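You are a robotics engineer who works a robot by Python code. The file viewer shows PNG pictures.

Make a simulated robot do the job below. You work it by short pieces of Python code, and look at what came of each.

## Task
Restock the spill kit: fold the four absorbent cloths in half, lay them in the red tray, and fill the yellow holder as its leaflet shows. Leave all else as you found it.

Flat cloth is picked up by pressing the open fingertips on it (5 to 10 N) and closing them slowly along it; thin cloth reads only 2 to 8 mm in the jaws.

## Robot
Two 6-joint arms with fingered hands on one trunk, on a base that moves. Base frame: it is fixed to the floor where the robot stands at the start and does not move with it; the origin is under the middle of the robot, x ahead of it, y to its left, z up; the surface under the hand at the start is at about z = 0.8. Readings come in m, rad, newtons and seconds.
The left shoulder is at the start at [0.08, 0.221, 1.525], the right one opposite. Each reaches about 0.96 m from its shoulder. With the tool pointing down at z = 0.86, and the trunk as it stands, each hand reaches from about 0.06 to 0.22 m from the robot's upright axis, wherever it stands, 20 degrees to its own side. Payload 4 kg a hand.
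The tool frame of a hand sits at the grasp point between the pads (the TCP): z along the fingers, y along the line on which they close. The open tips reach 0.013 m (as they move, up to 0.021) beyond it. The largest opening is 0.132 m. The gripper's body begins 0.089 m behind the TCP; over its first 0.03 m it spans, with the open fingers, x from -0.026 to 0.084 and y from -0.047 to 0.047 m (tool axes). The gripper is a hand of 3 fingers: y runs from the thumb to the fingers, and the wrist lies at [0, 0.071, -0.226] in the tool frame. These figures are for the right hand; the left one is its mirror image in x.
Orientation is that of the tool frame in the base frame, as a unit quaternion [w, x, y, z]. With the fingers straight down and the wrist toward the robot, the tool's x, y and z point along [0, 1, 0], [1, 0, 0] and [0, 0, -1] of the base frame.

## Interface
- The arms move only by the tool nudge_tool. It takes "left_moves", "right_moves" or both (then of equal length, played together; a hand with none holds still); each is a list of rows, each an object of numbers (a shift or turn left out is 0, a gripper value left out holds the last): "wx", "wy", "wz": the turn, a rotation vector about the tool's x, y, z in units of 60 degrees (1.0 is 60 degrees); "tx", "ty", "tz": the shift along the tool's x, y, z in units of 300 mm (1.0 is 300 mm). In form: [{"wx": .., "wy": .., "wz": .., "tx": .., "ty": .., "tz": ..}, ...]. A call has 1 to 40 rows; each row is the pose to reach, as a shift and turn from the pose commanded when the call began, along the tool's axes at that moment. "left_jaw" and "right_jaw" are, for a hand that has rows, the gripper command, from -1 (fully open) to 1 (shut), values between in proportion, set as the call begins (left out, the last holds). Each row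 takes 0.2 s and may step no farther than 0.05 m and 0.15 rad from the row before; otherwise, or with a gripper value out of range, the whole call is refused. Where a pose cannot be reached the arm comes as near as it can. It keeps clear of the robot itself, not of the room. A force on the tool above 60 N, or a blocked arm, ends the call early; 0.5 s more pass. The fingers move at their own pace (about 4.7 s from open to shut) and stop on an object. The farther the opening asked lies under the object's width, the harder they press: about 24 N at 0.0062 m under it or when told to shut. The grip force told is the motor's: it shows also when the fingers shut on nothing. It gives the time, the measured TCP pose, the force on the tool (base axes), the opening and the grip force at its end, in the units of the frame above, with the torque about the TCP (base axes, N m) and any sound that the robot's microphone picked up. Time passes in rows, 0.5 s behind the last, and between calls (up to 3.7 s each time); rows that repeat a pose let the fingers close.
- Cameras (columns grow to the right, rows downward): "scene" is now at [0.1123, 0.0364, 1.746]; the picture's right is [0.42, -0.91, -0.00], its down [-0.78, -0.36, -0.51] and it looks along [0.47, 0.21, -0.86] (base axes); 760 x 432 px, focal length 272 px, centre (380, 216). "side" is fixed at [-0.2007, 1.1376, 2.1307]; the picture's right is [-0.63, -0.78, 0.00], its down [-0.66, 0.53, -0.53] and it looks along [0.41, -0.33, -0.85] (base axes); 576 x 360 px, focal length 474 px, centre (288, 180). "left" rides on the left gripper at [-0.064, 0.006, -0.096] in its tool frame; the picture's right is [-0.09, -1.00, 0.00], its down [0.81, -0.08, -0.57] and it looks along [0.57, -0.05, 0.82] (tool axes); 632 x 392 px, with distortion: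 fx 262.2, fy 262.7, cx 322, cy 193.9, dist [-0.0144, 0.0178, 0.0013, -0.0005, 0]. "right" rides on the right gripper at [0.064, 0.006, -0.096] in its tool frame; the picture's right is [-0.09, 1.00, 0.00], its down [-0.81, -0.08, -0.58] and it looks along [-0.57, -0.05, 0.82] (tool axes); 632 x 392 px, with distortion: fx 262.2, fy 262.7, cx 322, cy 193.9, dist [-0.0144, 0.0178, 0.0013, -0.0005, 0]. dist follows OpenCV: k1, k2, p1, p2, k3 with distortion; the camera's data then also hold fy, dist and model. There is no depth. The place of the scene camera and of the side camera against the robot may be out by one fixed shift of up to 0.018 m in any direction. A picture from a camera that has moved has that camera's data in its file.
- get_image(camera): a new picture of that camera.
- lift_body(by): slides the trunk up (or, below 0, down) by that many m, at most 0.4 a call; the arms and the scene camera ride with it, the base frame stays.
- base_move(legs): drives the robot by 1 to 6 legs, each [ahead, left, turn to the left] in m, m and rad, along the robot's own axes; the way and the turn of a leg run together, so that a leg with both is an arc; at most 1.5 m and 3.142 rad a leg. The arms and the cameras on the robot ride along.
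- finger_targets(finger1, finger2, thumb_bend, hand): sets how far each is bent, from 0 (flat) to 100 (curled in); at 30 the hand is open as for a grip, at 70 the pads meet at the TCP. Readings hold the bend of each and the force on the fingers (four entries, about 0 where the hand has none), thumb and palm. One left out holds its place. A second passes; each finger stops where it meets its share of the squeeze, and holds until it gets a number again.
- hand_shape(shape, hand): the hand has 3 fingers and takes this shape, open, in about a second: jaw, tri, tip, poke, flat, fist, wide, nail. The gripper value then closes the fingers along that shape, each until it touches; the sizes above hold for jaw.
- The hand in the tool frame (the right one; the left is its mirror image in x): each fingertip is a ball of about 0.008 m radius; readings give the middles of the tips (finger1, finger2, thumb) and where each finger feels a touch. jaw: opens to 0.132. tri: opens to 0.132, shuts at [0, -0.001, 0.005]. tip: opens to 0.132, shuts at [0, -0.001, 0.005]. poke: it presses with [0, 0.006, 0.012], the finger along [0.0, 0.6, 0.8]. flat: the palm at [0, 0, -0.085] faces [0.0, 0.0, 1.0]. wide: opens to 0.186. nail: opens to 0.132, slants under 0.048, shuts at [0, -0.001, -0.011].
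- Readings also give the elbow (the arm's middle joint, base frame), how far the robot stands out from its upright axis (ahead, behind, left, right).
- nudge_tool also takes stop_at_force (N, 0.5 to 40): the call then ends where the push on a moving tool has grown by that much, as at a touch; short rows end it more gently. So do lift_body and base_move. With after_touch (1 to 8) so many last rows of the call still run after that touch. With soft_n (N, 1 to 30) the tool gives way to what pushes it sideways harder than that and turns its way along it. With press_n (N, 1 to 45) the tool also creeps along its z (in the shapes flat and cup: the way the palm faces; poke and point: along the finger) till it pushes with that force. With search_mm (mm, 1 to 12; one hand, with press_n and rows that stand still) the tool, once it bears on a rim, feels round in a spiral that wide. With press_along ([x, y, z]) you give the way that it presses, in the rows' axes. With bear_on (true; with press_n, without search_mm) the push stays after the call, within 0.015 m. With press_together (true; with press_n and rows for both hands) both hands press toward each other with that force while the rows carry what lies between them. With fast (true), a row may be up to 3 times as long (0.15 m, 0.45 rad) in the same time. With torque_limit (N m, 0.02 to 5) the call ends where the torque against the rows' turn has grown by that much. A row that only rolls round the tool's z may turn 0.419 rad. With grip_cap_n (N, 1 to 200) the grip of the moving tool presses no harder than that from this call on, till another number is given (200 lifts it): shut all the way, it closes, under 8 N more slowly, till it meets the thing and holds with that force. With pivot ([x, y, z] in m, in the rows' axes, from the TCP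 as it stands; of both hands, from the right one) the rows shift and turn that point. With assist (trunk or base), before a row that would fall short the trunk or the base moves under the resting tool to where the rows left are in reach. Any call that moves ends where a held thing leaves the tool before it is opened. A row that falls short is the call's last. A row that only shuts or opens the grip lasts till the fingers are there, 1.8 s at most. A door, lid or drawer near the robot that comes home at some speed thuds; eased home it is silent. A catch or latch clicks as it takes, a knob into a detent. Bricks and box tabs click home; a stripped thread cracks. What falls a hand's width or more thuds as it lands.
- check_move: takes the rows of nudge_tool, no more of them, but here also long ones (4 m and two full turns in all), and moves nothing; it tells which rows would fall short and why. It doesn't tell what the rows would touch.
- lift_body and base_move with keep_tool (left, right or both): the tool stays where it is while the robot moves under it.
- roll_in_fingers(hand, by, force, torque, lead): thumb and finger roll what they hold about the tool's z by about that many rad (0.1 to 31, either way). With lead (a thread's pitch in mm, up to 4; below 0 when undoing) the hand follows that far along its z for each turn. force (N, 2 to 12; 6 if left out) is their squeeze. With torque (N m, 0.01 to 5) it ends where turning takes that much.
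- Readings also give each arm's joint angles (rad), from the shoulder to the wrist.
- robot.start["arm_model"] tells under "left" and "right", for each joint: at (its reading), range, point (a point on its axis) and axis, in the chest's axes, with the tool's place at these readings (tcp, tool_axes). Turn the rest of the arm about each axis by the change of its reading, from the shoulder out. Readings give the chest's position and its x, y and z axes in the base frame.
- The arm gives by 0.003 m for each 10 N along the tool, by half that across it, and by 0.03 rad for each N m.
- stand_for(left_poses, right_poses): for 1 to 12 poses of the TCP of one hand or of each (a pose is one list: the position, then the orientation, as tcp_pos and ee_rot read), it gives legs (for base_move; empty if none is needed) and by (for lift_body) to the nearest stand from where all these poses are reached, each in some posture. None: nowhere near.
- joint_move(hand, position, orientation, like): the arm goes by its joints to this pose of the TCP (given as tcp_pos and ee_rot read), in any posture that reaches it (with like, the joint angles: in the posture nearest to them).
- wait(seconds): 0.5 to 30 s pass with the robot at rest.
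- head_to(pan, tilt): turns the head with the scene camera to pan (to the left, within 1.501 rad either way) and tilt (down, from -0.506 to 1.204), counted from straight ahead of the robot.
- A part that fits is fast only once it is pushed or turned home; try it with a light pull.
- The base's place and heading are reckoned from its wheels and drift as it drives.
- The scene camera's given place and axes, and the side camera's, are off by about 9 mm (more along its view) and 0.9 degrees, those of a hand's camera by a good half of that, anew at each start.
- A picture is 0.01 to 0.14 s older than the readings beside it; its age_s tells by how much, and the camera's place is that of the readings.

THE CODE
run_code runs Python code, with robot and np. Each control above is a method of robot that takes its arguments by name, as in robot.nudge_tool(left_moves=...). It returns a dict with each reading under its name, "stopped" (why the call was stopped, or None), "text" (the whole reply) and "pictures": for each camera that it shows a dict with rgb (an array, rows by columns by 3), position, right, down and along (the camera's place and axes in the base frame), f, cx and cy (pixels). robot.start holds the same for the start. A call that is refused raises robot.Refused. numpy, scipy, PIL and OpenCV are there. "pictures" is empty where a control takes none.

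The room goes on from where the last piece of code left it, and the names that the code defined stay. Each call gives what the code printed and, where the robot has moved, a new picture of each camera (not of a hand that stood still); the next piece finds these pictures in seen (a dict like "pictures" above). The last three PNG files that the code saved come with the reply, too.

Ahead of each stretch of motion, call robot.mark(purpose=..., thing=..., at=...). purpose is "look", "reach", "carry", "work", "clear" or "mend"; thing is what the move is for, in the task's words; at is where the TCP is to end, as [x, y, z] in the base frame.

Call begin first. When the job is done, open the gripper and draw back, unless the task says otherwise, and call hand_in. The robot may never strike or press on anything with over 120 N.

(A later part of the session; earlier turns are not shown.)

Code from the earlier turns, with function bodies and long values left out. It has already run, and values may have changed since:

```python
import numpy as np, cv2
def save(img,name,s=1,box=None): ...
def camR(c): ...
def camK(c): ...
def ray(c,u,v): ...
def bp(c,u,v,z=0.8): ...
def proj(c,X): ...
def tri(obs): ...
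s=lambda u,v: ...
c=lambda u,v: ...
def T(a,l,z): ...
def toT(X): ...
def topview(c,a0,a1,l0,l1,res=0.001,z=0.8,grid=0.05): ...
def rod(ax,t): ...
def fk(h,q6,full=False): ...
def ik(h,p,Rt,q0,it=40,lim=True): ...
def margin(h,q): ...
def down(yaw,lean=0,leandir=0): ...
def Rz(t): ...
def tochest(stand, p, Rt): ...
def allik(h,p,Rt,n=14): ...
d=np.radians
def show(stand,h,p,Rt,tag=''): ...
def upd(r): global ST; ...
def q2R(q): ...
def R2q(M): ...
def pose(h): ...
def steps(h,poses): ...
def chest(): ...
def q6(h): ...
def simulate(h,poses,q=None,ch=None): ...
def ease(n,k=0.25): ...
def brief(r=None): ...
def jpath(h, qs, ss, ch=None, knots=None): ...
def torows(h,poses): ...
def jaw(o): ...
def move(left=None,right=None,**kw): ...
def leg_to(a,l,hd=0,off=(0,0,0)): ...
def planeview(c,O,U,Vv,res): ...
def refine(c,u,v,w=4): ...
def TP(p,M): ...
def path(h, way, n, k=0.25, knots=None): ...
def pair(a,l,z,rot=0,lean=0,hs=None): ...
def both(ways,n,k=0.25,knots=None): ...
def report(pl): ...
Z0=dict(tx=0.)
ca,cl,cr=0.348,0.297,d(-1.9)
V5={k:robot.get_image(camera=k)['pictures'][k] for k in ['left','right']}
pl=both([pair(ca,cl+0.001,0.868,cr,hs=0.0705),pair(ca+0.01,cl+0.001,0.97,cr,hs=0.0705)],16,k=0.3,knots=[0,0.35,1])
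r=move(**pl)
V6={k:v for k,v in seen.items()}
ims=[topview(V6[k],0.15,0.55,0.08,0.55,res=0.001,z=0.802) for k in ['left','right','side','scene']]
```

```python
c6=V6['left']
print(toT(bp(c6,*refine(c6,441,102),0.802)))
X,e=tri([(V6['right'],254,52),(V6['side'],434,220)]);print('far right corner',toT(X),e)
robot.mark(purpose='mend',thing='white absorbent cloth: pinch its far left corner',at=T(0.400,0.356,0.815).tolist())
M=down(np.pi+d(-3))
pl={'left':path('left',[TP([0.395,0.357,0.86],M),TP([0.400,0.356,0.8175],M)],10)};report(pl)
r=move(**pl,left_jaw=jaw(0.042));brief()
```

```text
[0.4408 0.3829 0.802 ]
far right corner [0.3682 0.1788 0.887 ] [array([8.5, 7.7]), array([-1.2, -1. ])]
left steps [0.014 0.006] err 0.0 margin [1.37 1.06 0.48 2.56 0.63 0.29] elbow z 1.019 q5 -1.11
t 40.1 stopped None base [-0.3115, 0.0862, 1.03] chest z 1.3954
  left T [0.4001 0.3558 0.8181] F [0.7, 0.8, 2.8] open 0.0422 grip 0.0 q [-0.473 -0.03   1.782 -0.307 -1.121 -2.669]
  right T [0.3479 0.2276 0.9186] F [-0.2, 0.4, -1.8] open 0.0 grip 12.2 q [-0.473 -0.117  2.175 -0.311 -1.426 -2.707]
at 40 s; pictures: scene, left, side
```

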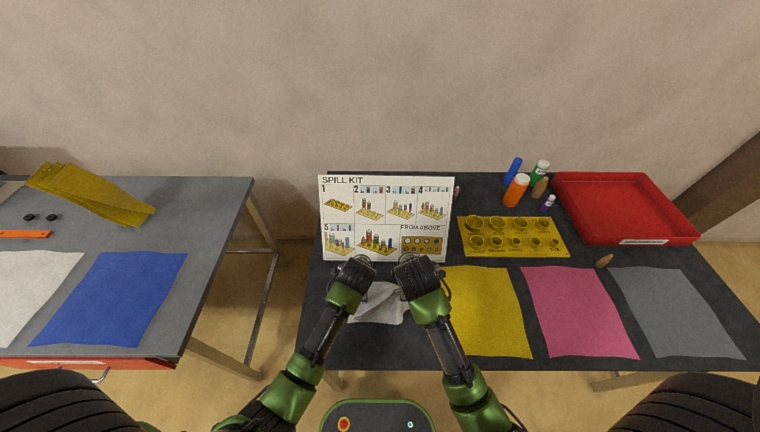

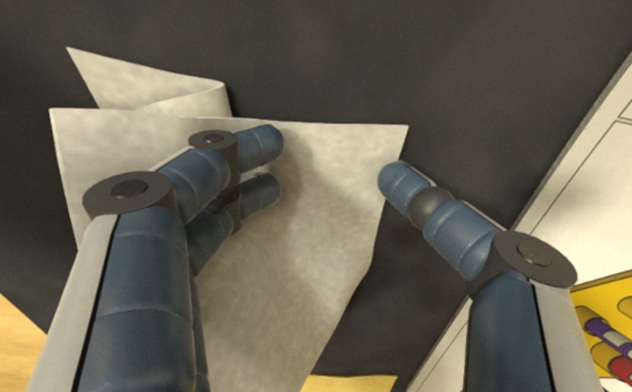

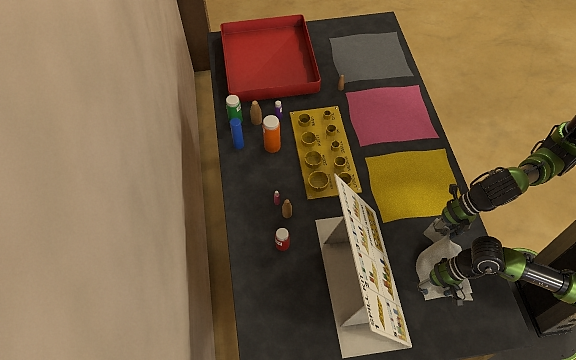

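```python
r=upd(robot.nudge_tool(left_moves=[Z0]*8,press_n=7.5));brief()
r=upd(robot.nudge_tool(left_moves=[Z0]*9,press_n=7,left_jaw=1,grip_cap_n=12));brief();print(r['left_fingertips'])
im=robot.get_image(camera='left')['pictures']['left'];save(im['rgb'],'a.png',4,(180,20,460,390))
```

```text
t 42.1 stopped None base [-0.3115, 0.0862, 1.03] chest z 1.3954
  left T [0.4    0.3556 0.8152] F [-0.1, 0.5, 8.1] open 0.0428 grip 0.2 q [-0.473 -0.03   1.773 -0.307 -1.112 -2.665]
  right T [0.3479 0.2276 0.9185] F [-0.4, 0.3, -1.2] open 0.0 grip 12.7 q [-0.473 -0.117  2.173 -0.311 -1.426 -2.707]
t 46.1 stopped None base [-0.3115, 0.0862, 1.03] chest z 1.3953
  left T [0.3998 0.3555 0.8141] F [1.6, -0.5, 6.5] open 0.005 grip 12.0 q [-0.473 -0.03   1.77  -0.309 -1.11  -2.663]
  right T [0.3479 0.2273 0.9185] F [0.0, -0.1, -1.5] open 0.0 grip 11.5 q [-0.473 -0.117  2.173 -0.311 -1.426 -2.707]
[[-0.0122, 0.0118, 0.0037], [0.0118, 0.0177, 0.0025], [0.0, 0.0014, 0.0002]]
at 46 s; pictures: scene, left, side, a.png
```

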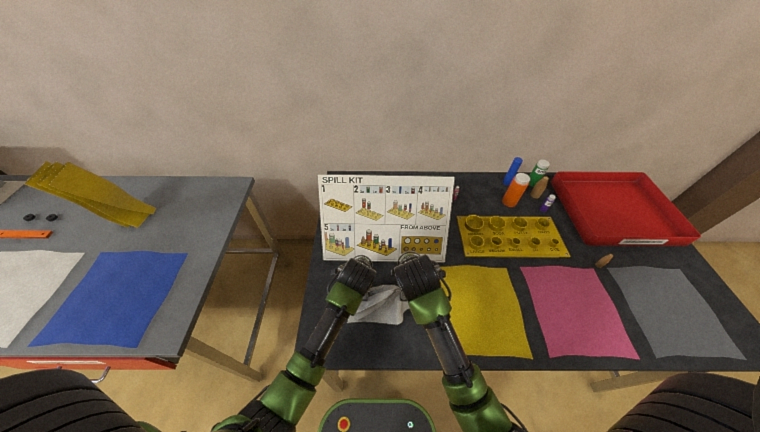

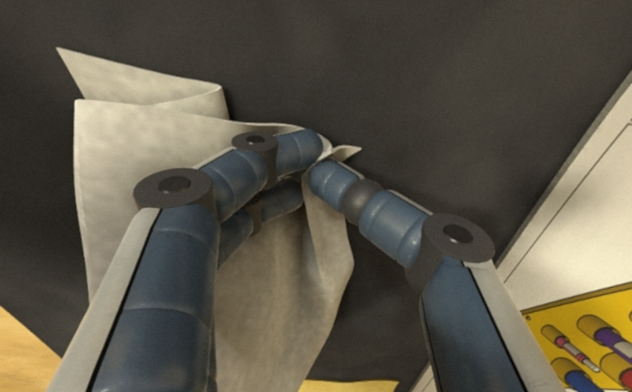

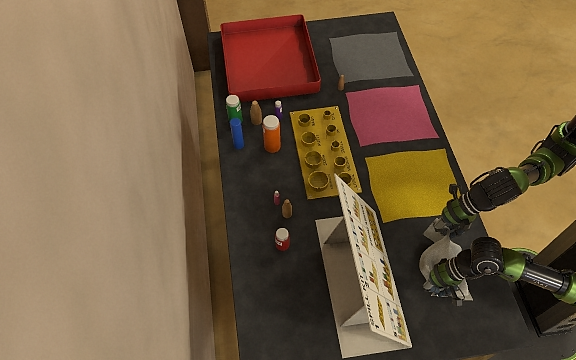

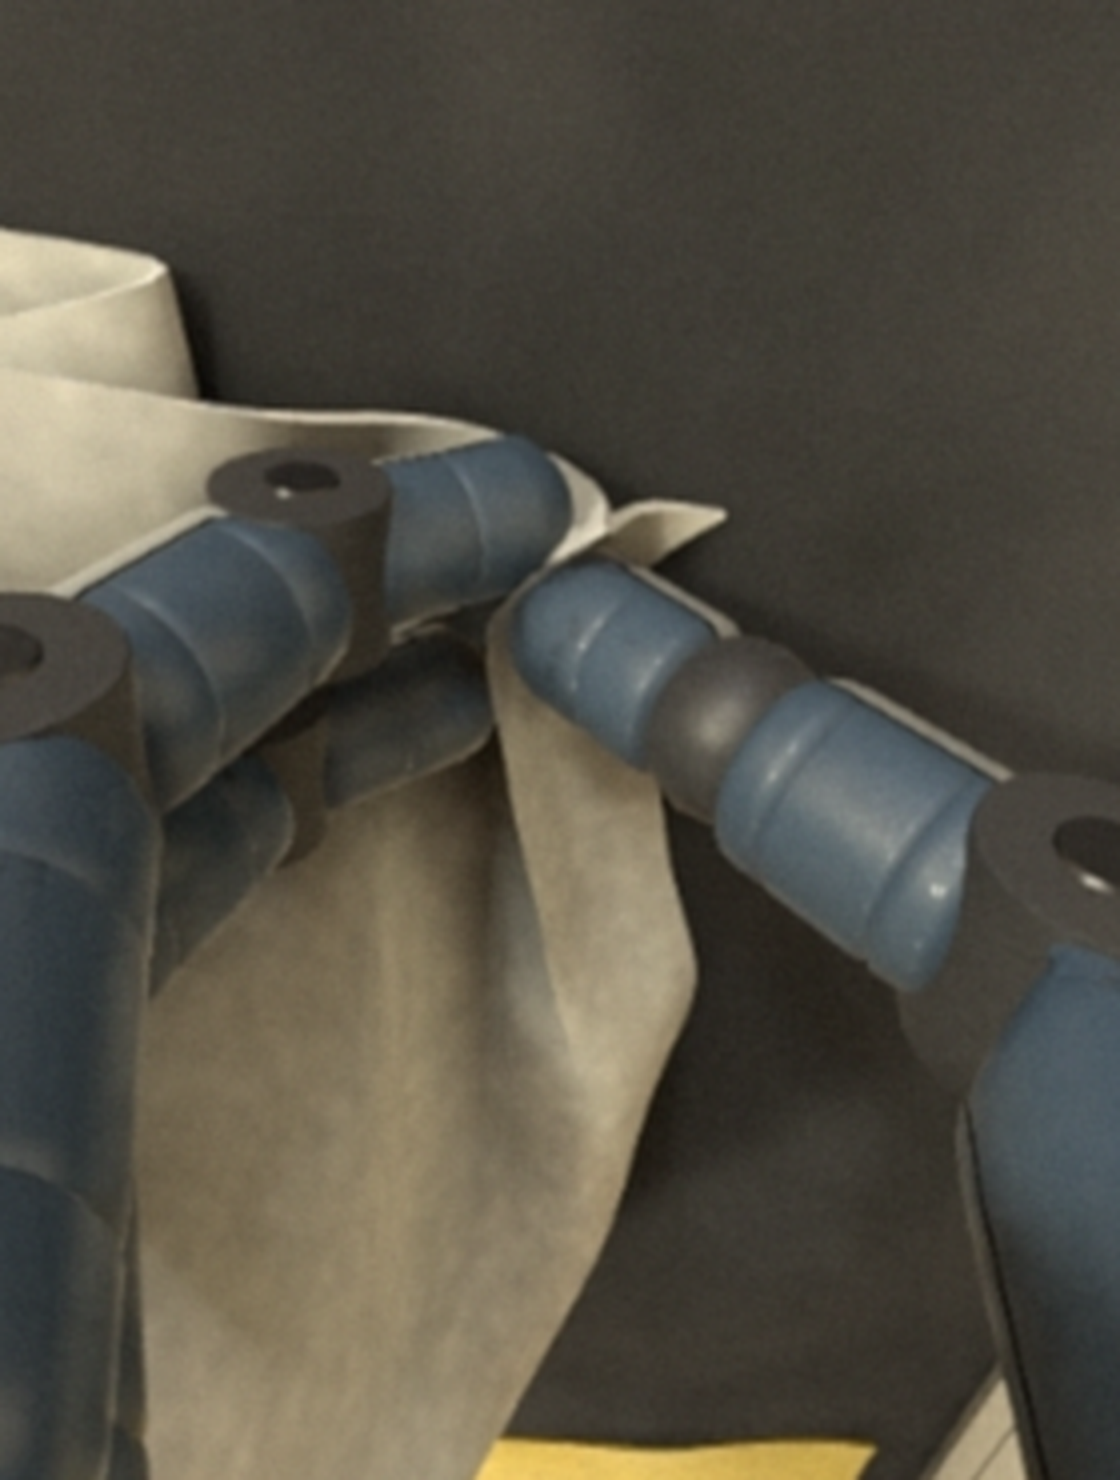

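```python
def look(*names): return {k:robot.get_image(camera=k)['pictures'][k] for k in (names or ['left','right','scene','side'])}
V7=look()
save(V7['side']['rgb'],'a.png',12,(400,200,500,315))
save(V7['right']['rgb'],'b.png',4,(180,20,460,390))
save(V7['scene']['rgb'],'c.png',10,(320,250,460,350))
u,v=proj(V6['side'],T(0.385,0.187,0.802))[0]
X,e=tri([(V6['right'],254,52),(V6['side'],u,v)]);print(u,v,toT(X),e)
X,e=tri([(V6['right'],207,130),(V6['side'],u,v)]);print(u,v,toT(X),e)
```

```text
421.157679240063 234.73584925003536 [0.3884 0.1853 0.8052] [array([4.4, 4. ]), array([-1. , -0.8])]
421.157679240063 234.73584925003536 [0.4117 0.2138 0.8698] [array([3.1, 2. ]), array([-0.6, -0.4])]
at 46 s; pictures: a.png, b.png, c.png
```

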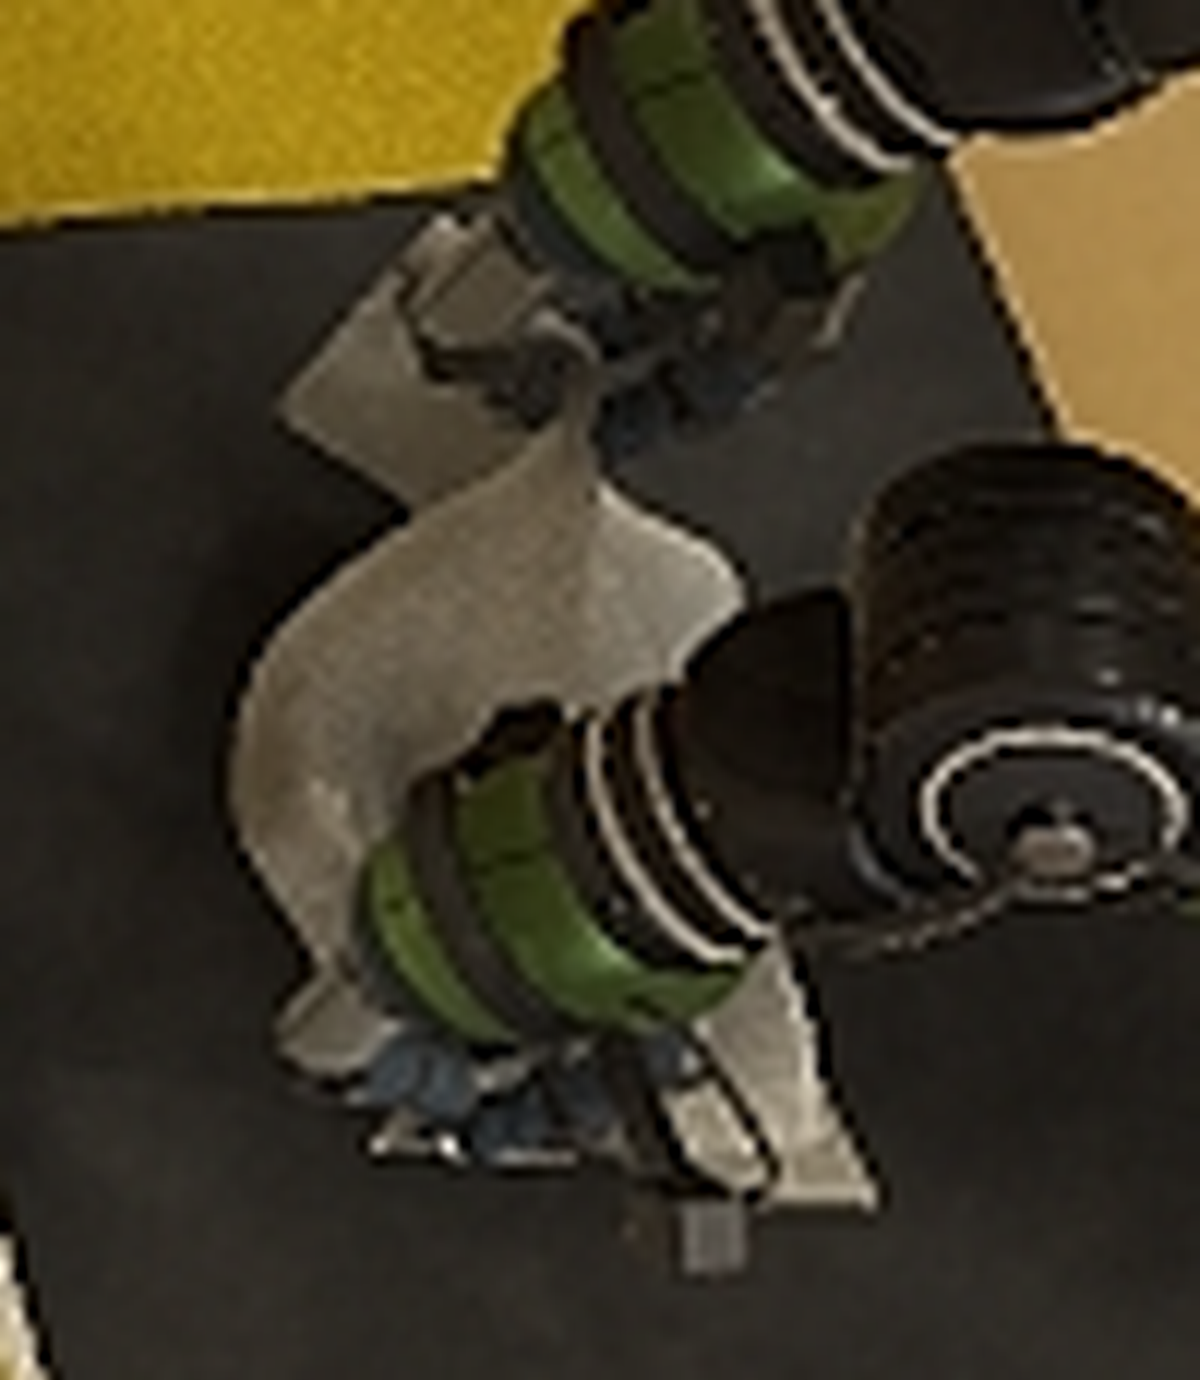

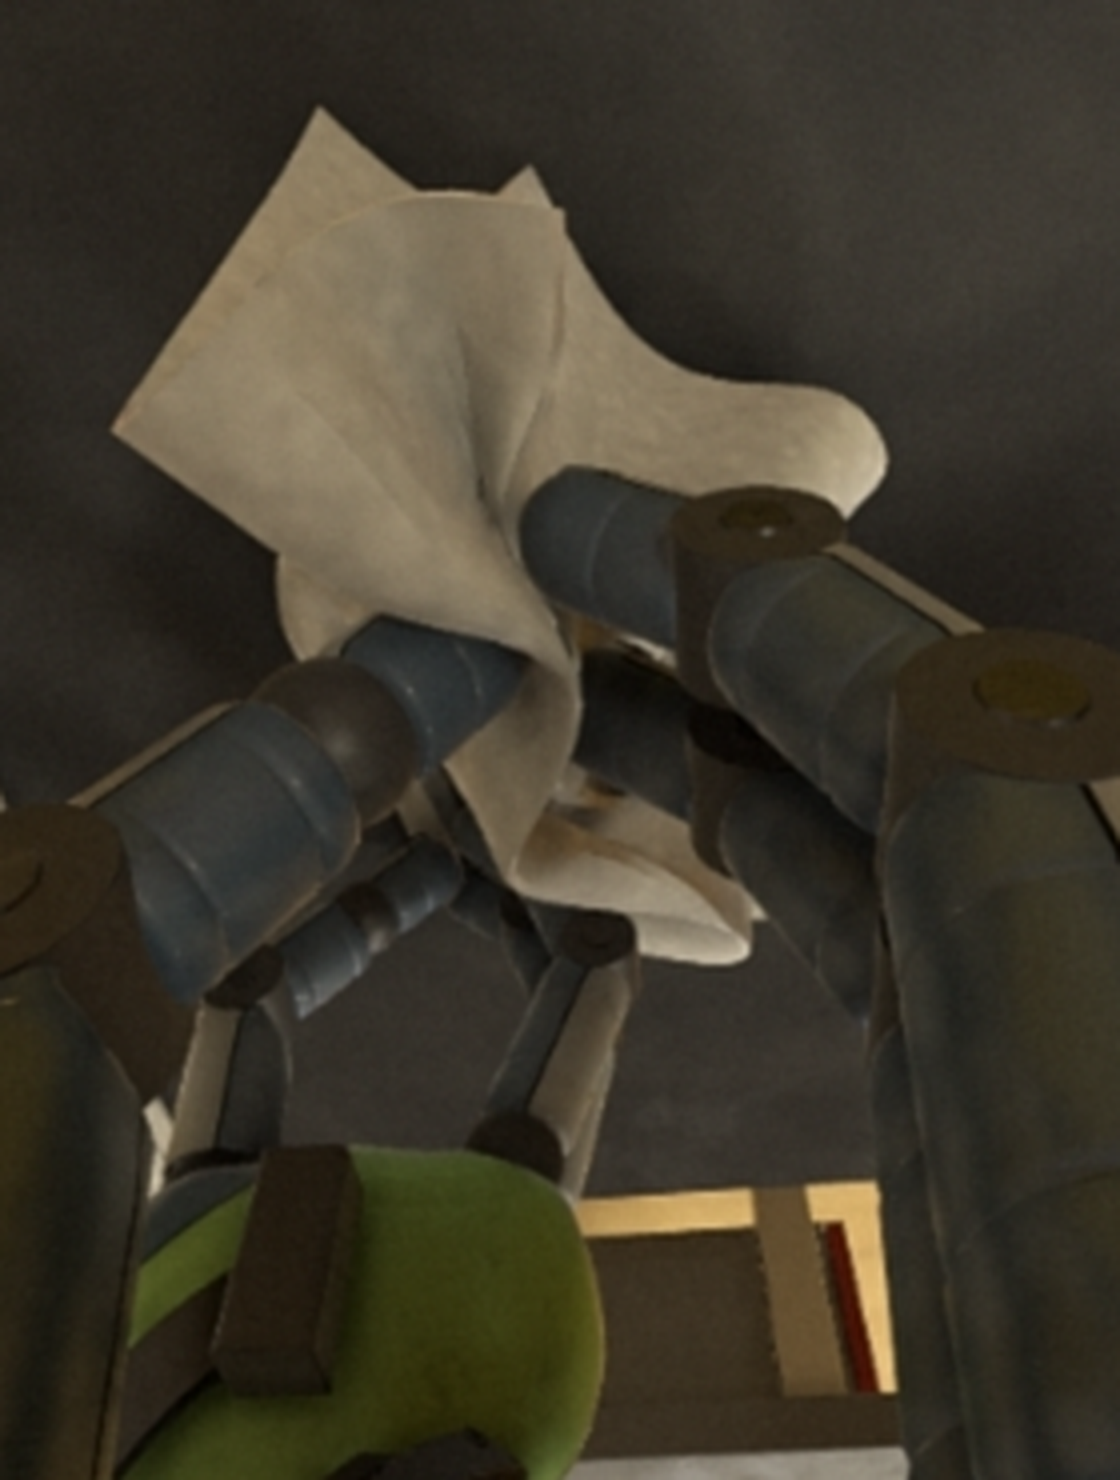

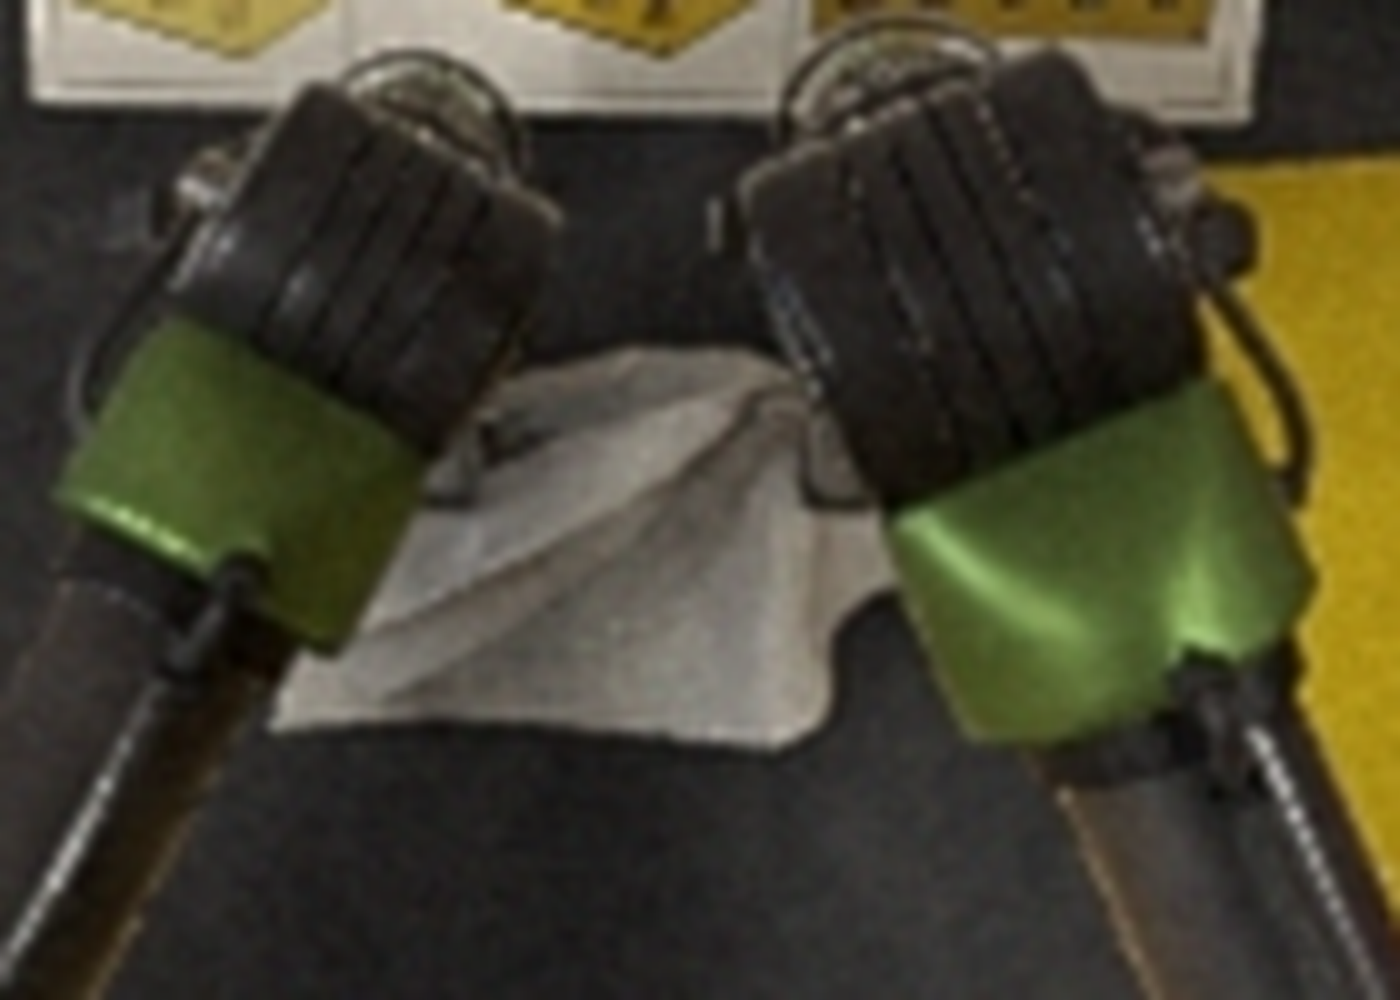

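```python
robot.mark(purpose='mend',thing='white absorbent cloth: lay its far right corner flat',at=T(0.262,0.222,0.826).tolist())
pl={'left':path('left',[TP([0.385,0.356,0.826],M),TP([0.355,0.358,0.826],M)],12),
    'right':path('right',[TP([0.305,0.225,0.878],M),TP([0.262,0.222,0.828],M)],12)};report(pl)
print([round(np.linalg.norm(a[0]-b[0]),3) for a,b in zip(pl['left'],pl['right'])])
r=move(**pl);brief();print(r['left_fingertips'])
```

```text
left steps [0.005 0.002] err 0.0 margin [1.35 1.03 0.67 2.53 0.85 0.33] elbow z 1.019 q5 -1.11
right steps [0.013 0.006] err 0.0 margin [1.26 0.78 0.4  2.43 0.59 0.3 ] elbow z 1.018 q5 -1.19
[np.float64(0.172), np.float64(0.169), np.float64(0.165), np.float64(0.162), np.float64(0.161), np.float64(0.16), np.float64(0.16), np.float64(0.161), np.float64(0.162), np.float64(0.163), np.float64(0.164), np.float64(0.165)]
t 48.9 stopped None base [-0.3115, 0.0862, 1.03] chest z 1.3953
  left T [0.3553 0.3578 0.824 ] F [0.5, 2.0, 3.0] open 0.0016 grip 12.4 q [-0.525 -0.133  1.906 -0.337 -1.157 -2.608]
  right T [0.2623 0.2222 0.8285] F [0.0, 0.2, -0.4] open 0.0 grip 12.2 q [-0.614 -0.382  2.126 -0.431 -1.189 -2.443]
[[-0.0117, 0.0116, 0.0053], [0.0125, 0.0171, 0.0033], [-0.0001, 0.0021, 0.0018]]
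at 49 s; pictures: scene, right, left, side
```

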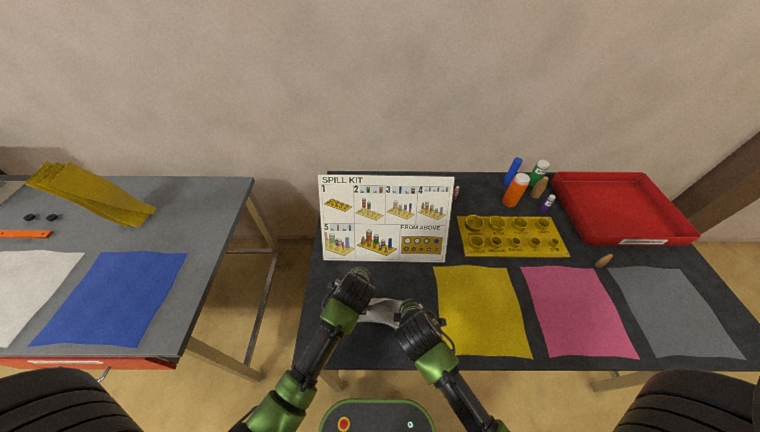

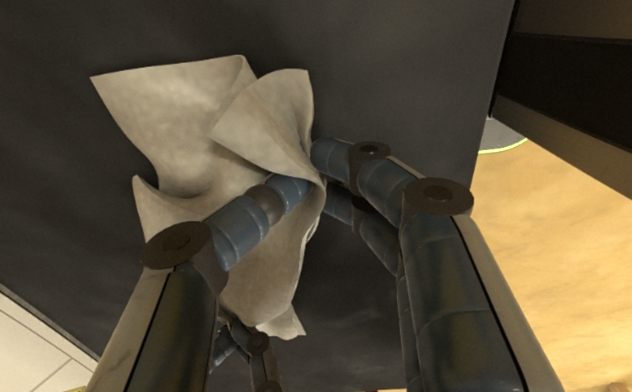

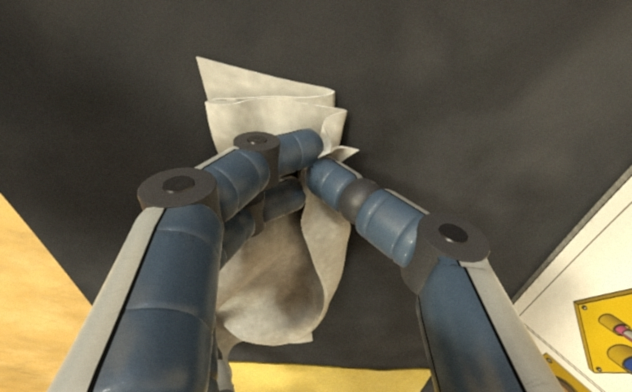

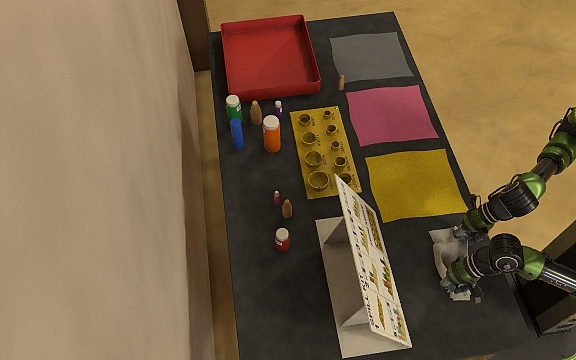

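```python
V8={k:v for k,v in seen.items()}
X=toT(bp(V8['right'],*refine(V8['right'],90,77),0.802));print(X)
robot.mark(purpose='mend',thing='white absorbent cloth: move to its far right corner',at=T(0.335,0.21,0.86).tolist())
p0=toT(pose('right')[0])
pl={'right':[pose('right')]*4+path('right',[TP([0.258,0.22,0.862],M),TP([0.29,0.215,0.875],M),TP([0.335,0.21,0.862],M)],10)};report(pl)
r=move(**pl,right_jaw=jaw(0.05));brief()
V9=look()
ims=[topview(V9[k],0.18,0.48,0.12,0.45,res=0.0005,z=0.802) for k in ['left','right','side','scene']]
save(np.vstack([np.hstack(ims[:2]),np.hstack(ims[2:])]),'a.png',1.1)
```

```text
[0.3566 0.1688 0.802 ]
right steps [0.017 0.001] err 0.0 margin [1.26 0.77 0.34 2.44 0.7  0.34] elbow z 1.02 q5 -1.19
t 52.7 stopped None base [-0.3115, 0.0862, 1.03] chest z 1.3954
  left T [0.3554 0.3578 0.824 ] F [0.7, 2.0, 2.8] open 0.0016 grip 11.7 q [-0.527 -0.133  1.906 -0.335 -1.157 -2.608]
  right T [0.3345 0.2099 0.8617] F [-0.1, -0.2, 0.0] open 0.0496 grip 0.1 q [-0.443 -0.216  2.093 -0.319 -1.246 -2.658]
at 53 s; pictures: scene, right, side, a.png
```

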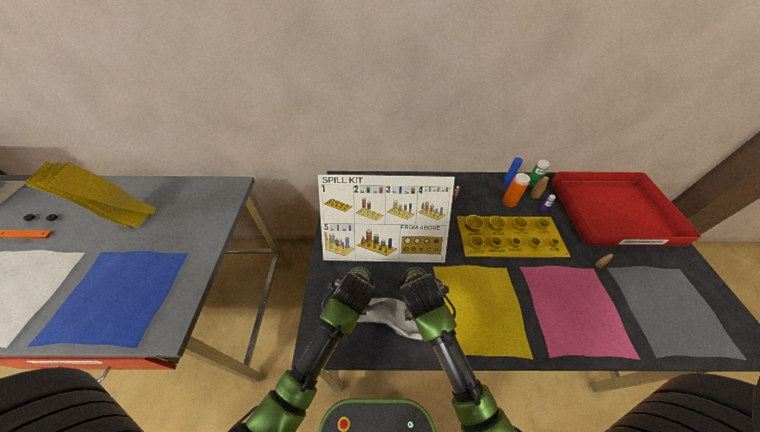

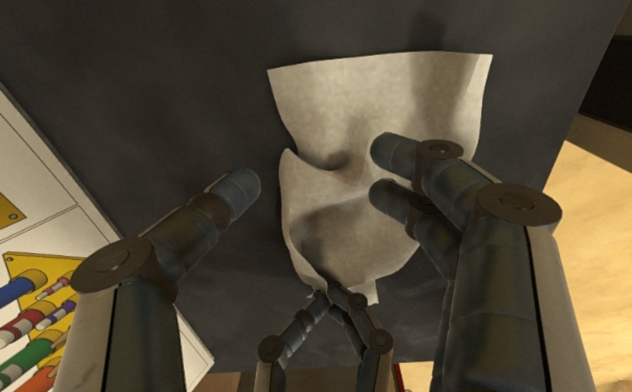

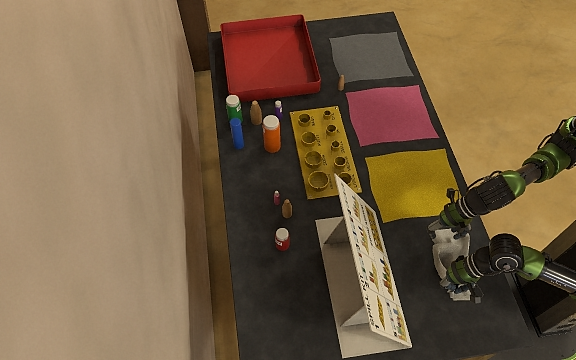

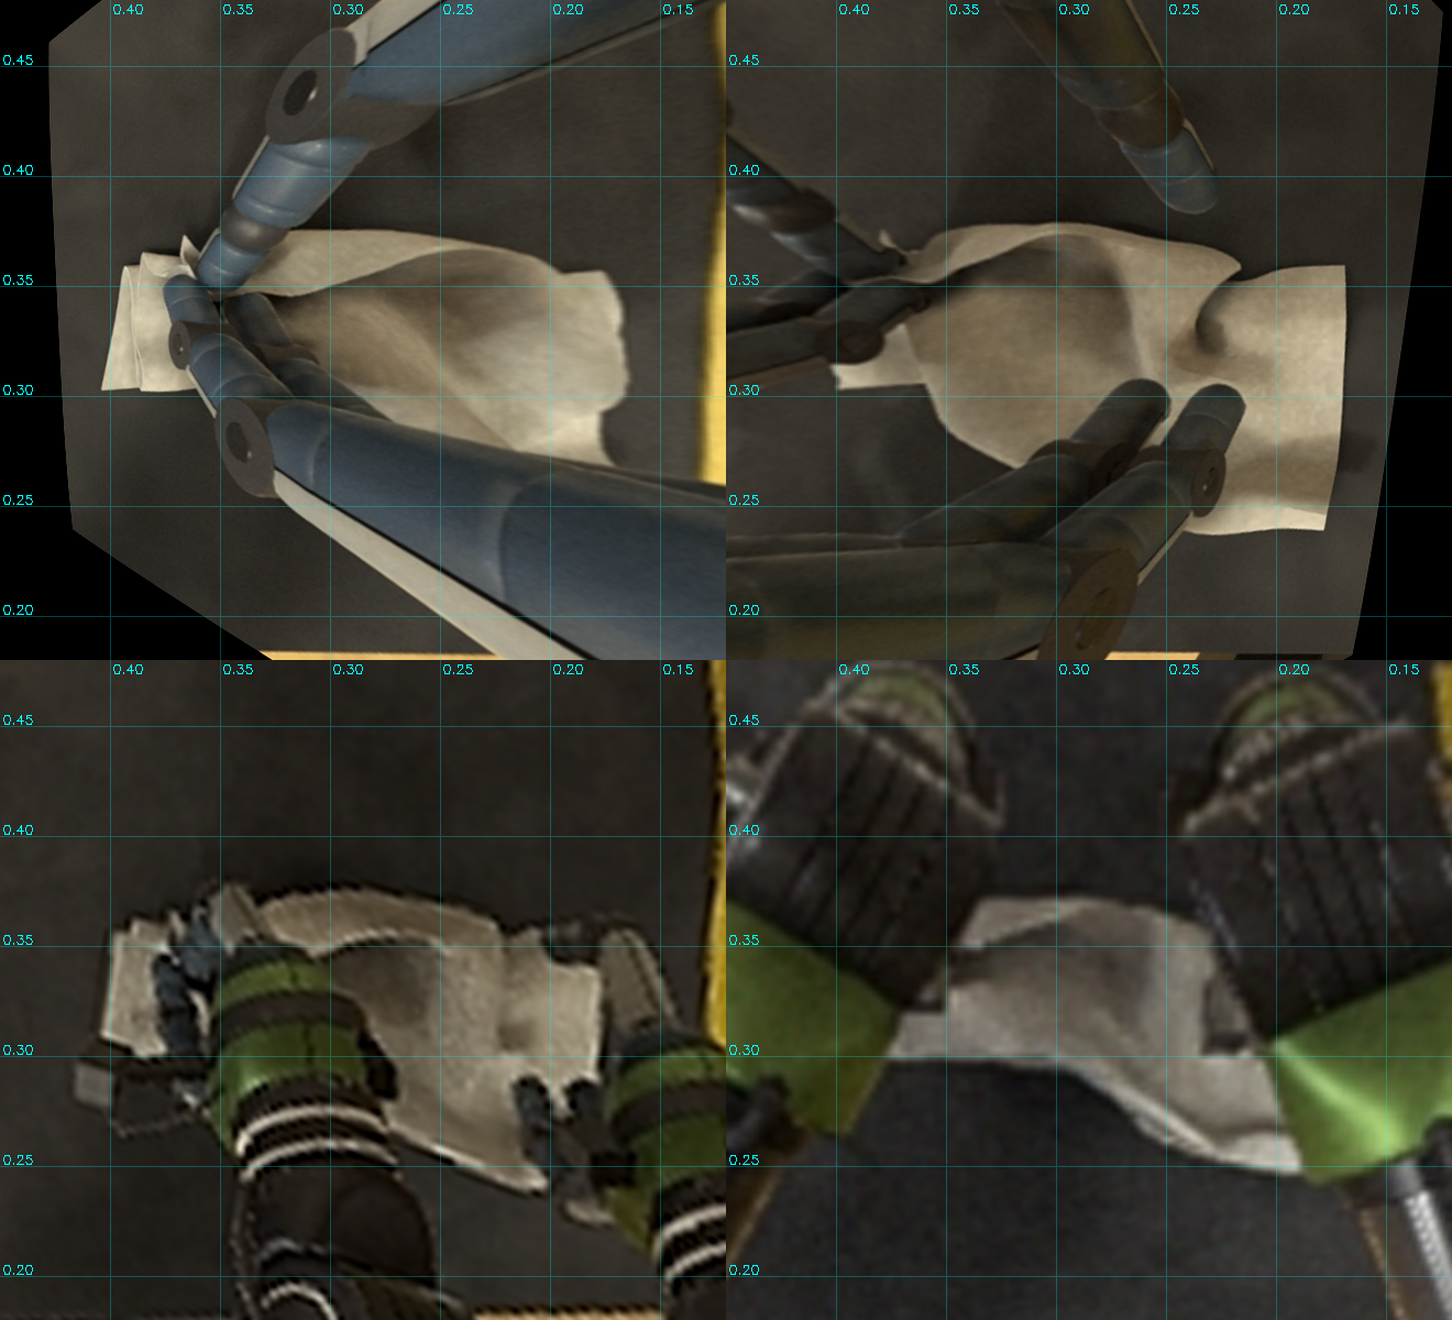

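```python
robot.mark(purpose='mend',thing='white absorbent cloth: pinch its far right corner',at=T(0.368,0.183,0.815).tolist())
M0=down(np.pi)
pl={'right':path('right',[TP([0.3235,0.197,0.84],M0),TP([0.3235,0.197,0.819],M0)],6)};report(pl)
r=move(**pl,right_jaw=jaw(0.044));brief()
r=upd(robot.nudge_tool(right_moves=[Z0]*6,press_n=3));brief()
z=pose('right')[0][2]
pl={'right':path('right',[TP([0.368,0.183,z],M0)],8)}
r=move(**pl,press_n=3);brief()
V9=look()
ims=[topview(V9[k],0.18,0.48,0.12,0.45,res=0.0005,z=0.802) for k in ['left','right']]
save(np.hstack(ims),'a.png',1.1)
```

```text
right steps [0.011 0.023] err 0.0001 margin [1.44 0.89 0.48 2.56 0.78 0.27] elbow z 1.021 q5 -1.1
t 54.4 stopped None base [-0.3115, 0.0862, 1.03] chest z 1.3954
  left T [0.3556 0.3577 0.8239] F [0.6, 1.9, 2.5] open 0.0016 grip 12.1 q [-0.525 -0.133  1.904 -0.335 -1.157 -2.608]
  right T [0.3235 0.1966 0.8189] F [-0.2, 0.2, 0.0] open 0.0436 grip 0.0 q [-0.405 -0.276  2.016 -0.283 -1.096 -2.7  ]
t 55.9 stopped None base [-0.3115, 0.0862, 1.03] chest z 1.3954
  left T [0.3554 0.3577 0.8239] F [0.7, 1.7, 3.1] open 0.0016 grip 11.9 q [-0.525 -0.133  1.904 -0.335 -1.157 -2.608]
  right T [0.3235 0.1971 0.8163] F [-0.1, -0.4, 3.4] open 0.0438 grip 0.0 q [-0.407 -0.274  2.009 -0.283 -1.091 -2.698]
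t 58.1 stopped None base [-0.3115, 0.0862, 1.03] chest z 1.3954
  left T [0.3554 0.3578 0.824 ] F [0.7, 1.7, 2.7] open 0.0016 grip 12.1 q [-0.525 -0.133  1.904 -0.335 -1.157 -2.608]
  right T [0.3678 0.1829 0.8158] F [-1.9, -1.0, 2.4] open 0.0438 grip 0.1 q [-0.314 -0.169  1.916 -0.222 -1.089 -2.805]
at 58 s; pictures: scene, right, side, a.png
```

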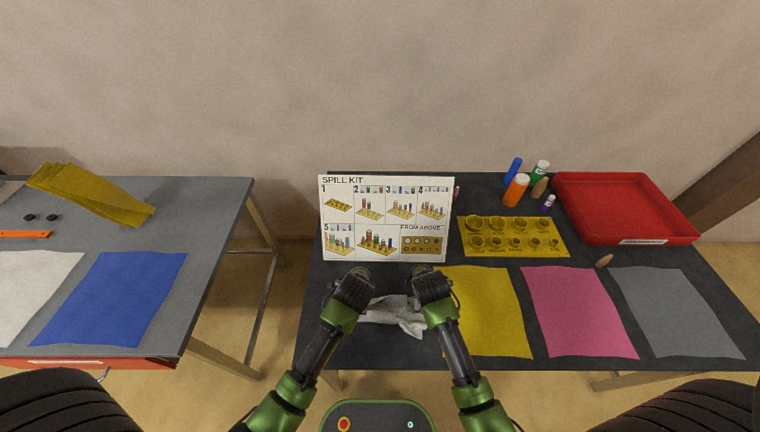

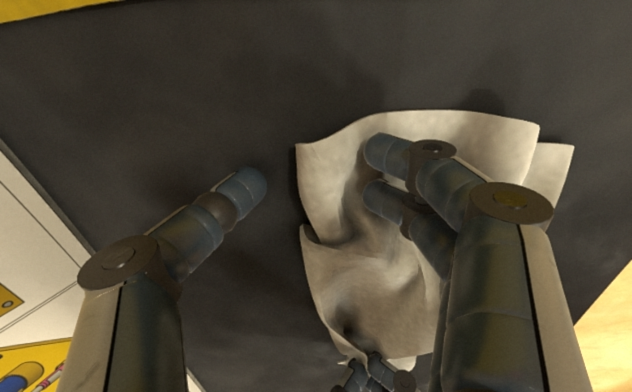

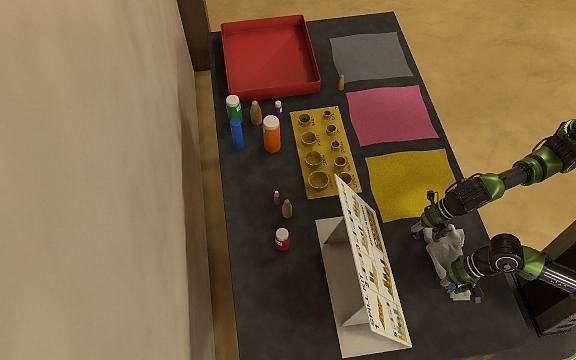

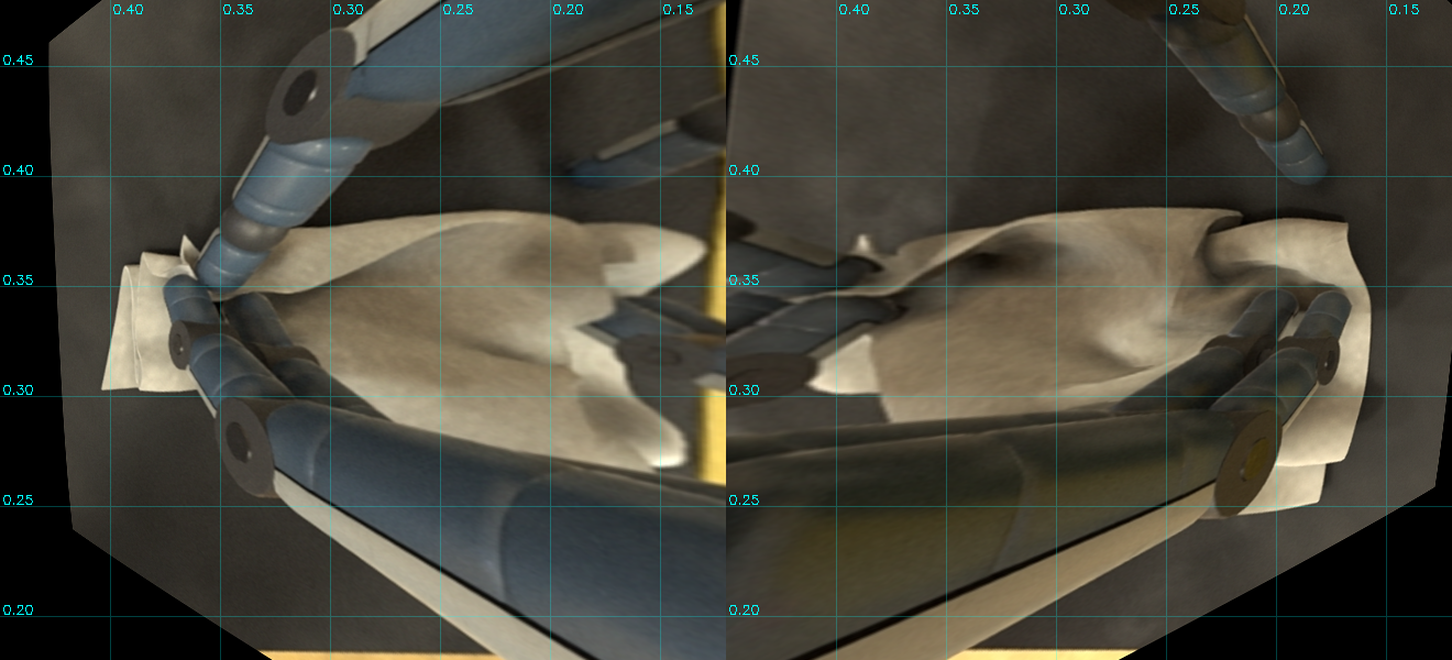

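```python
r=upd(robot.nudge_tool(right_moves=[Z0]*8,right_jaw=1,grip_cap_n=12));brief();print(r['right_fingertips'],r['left_fingertips'])
V9=look('left','right')
save(V9['right']['rgb'],'a.png',4,(220,60,600,390))
```

```text
t 62.0 stopped None base [-0.3115, 0.0862, 1.03] chest z 1.3954
  left T [0.3552 0.3578 0.824 ] F [0.7, 1.7, 2.4] open 0.0016 grip 12.1 q [-0.525 -0.133  1.904 -0.335 -1.157 -2.608]
  right T [0.3673 0.1824 0.816 ] F [-2.2, -2.7, 3.8] open 0.0032 grip 12.1 q [-0.314 -0.171  1.918 -0.225 -1.089 -2.803]
[[0.012, 0.0141, 0.0055], [-0.0126, 0.0175, 0.0045], [-0.0008, 0.0004, 0.0016]] [[-0.0117, 0.0116, 0.0053], [0.0125, 0.0171, 0.0033], [-0.0001, 0.0021, 0.0018]]
at 62 s; pictures: scene, right, side, a.png
```

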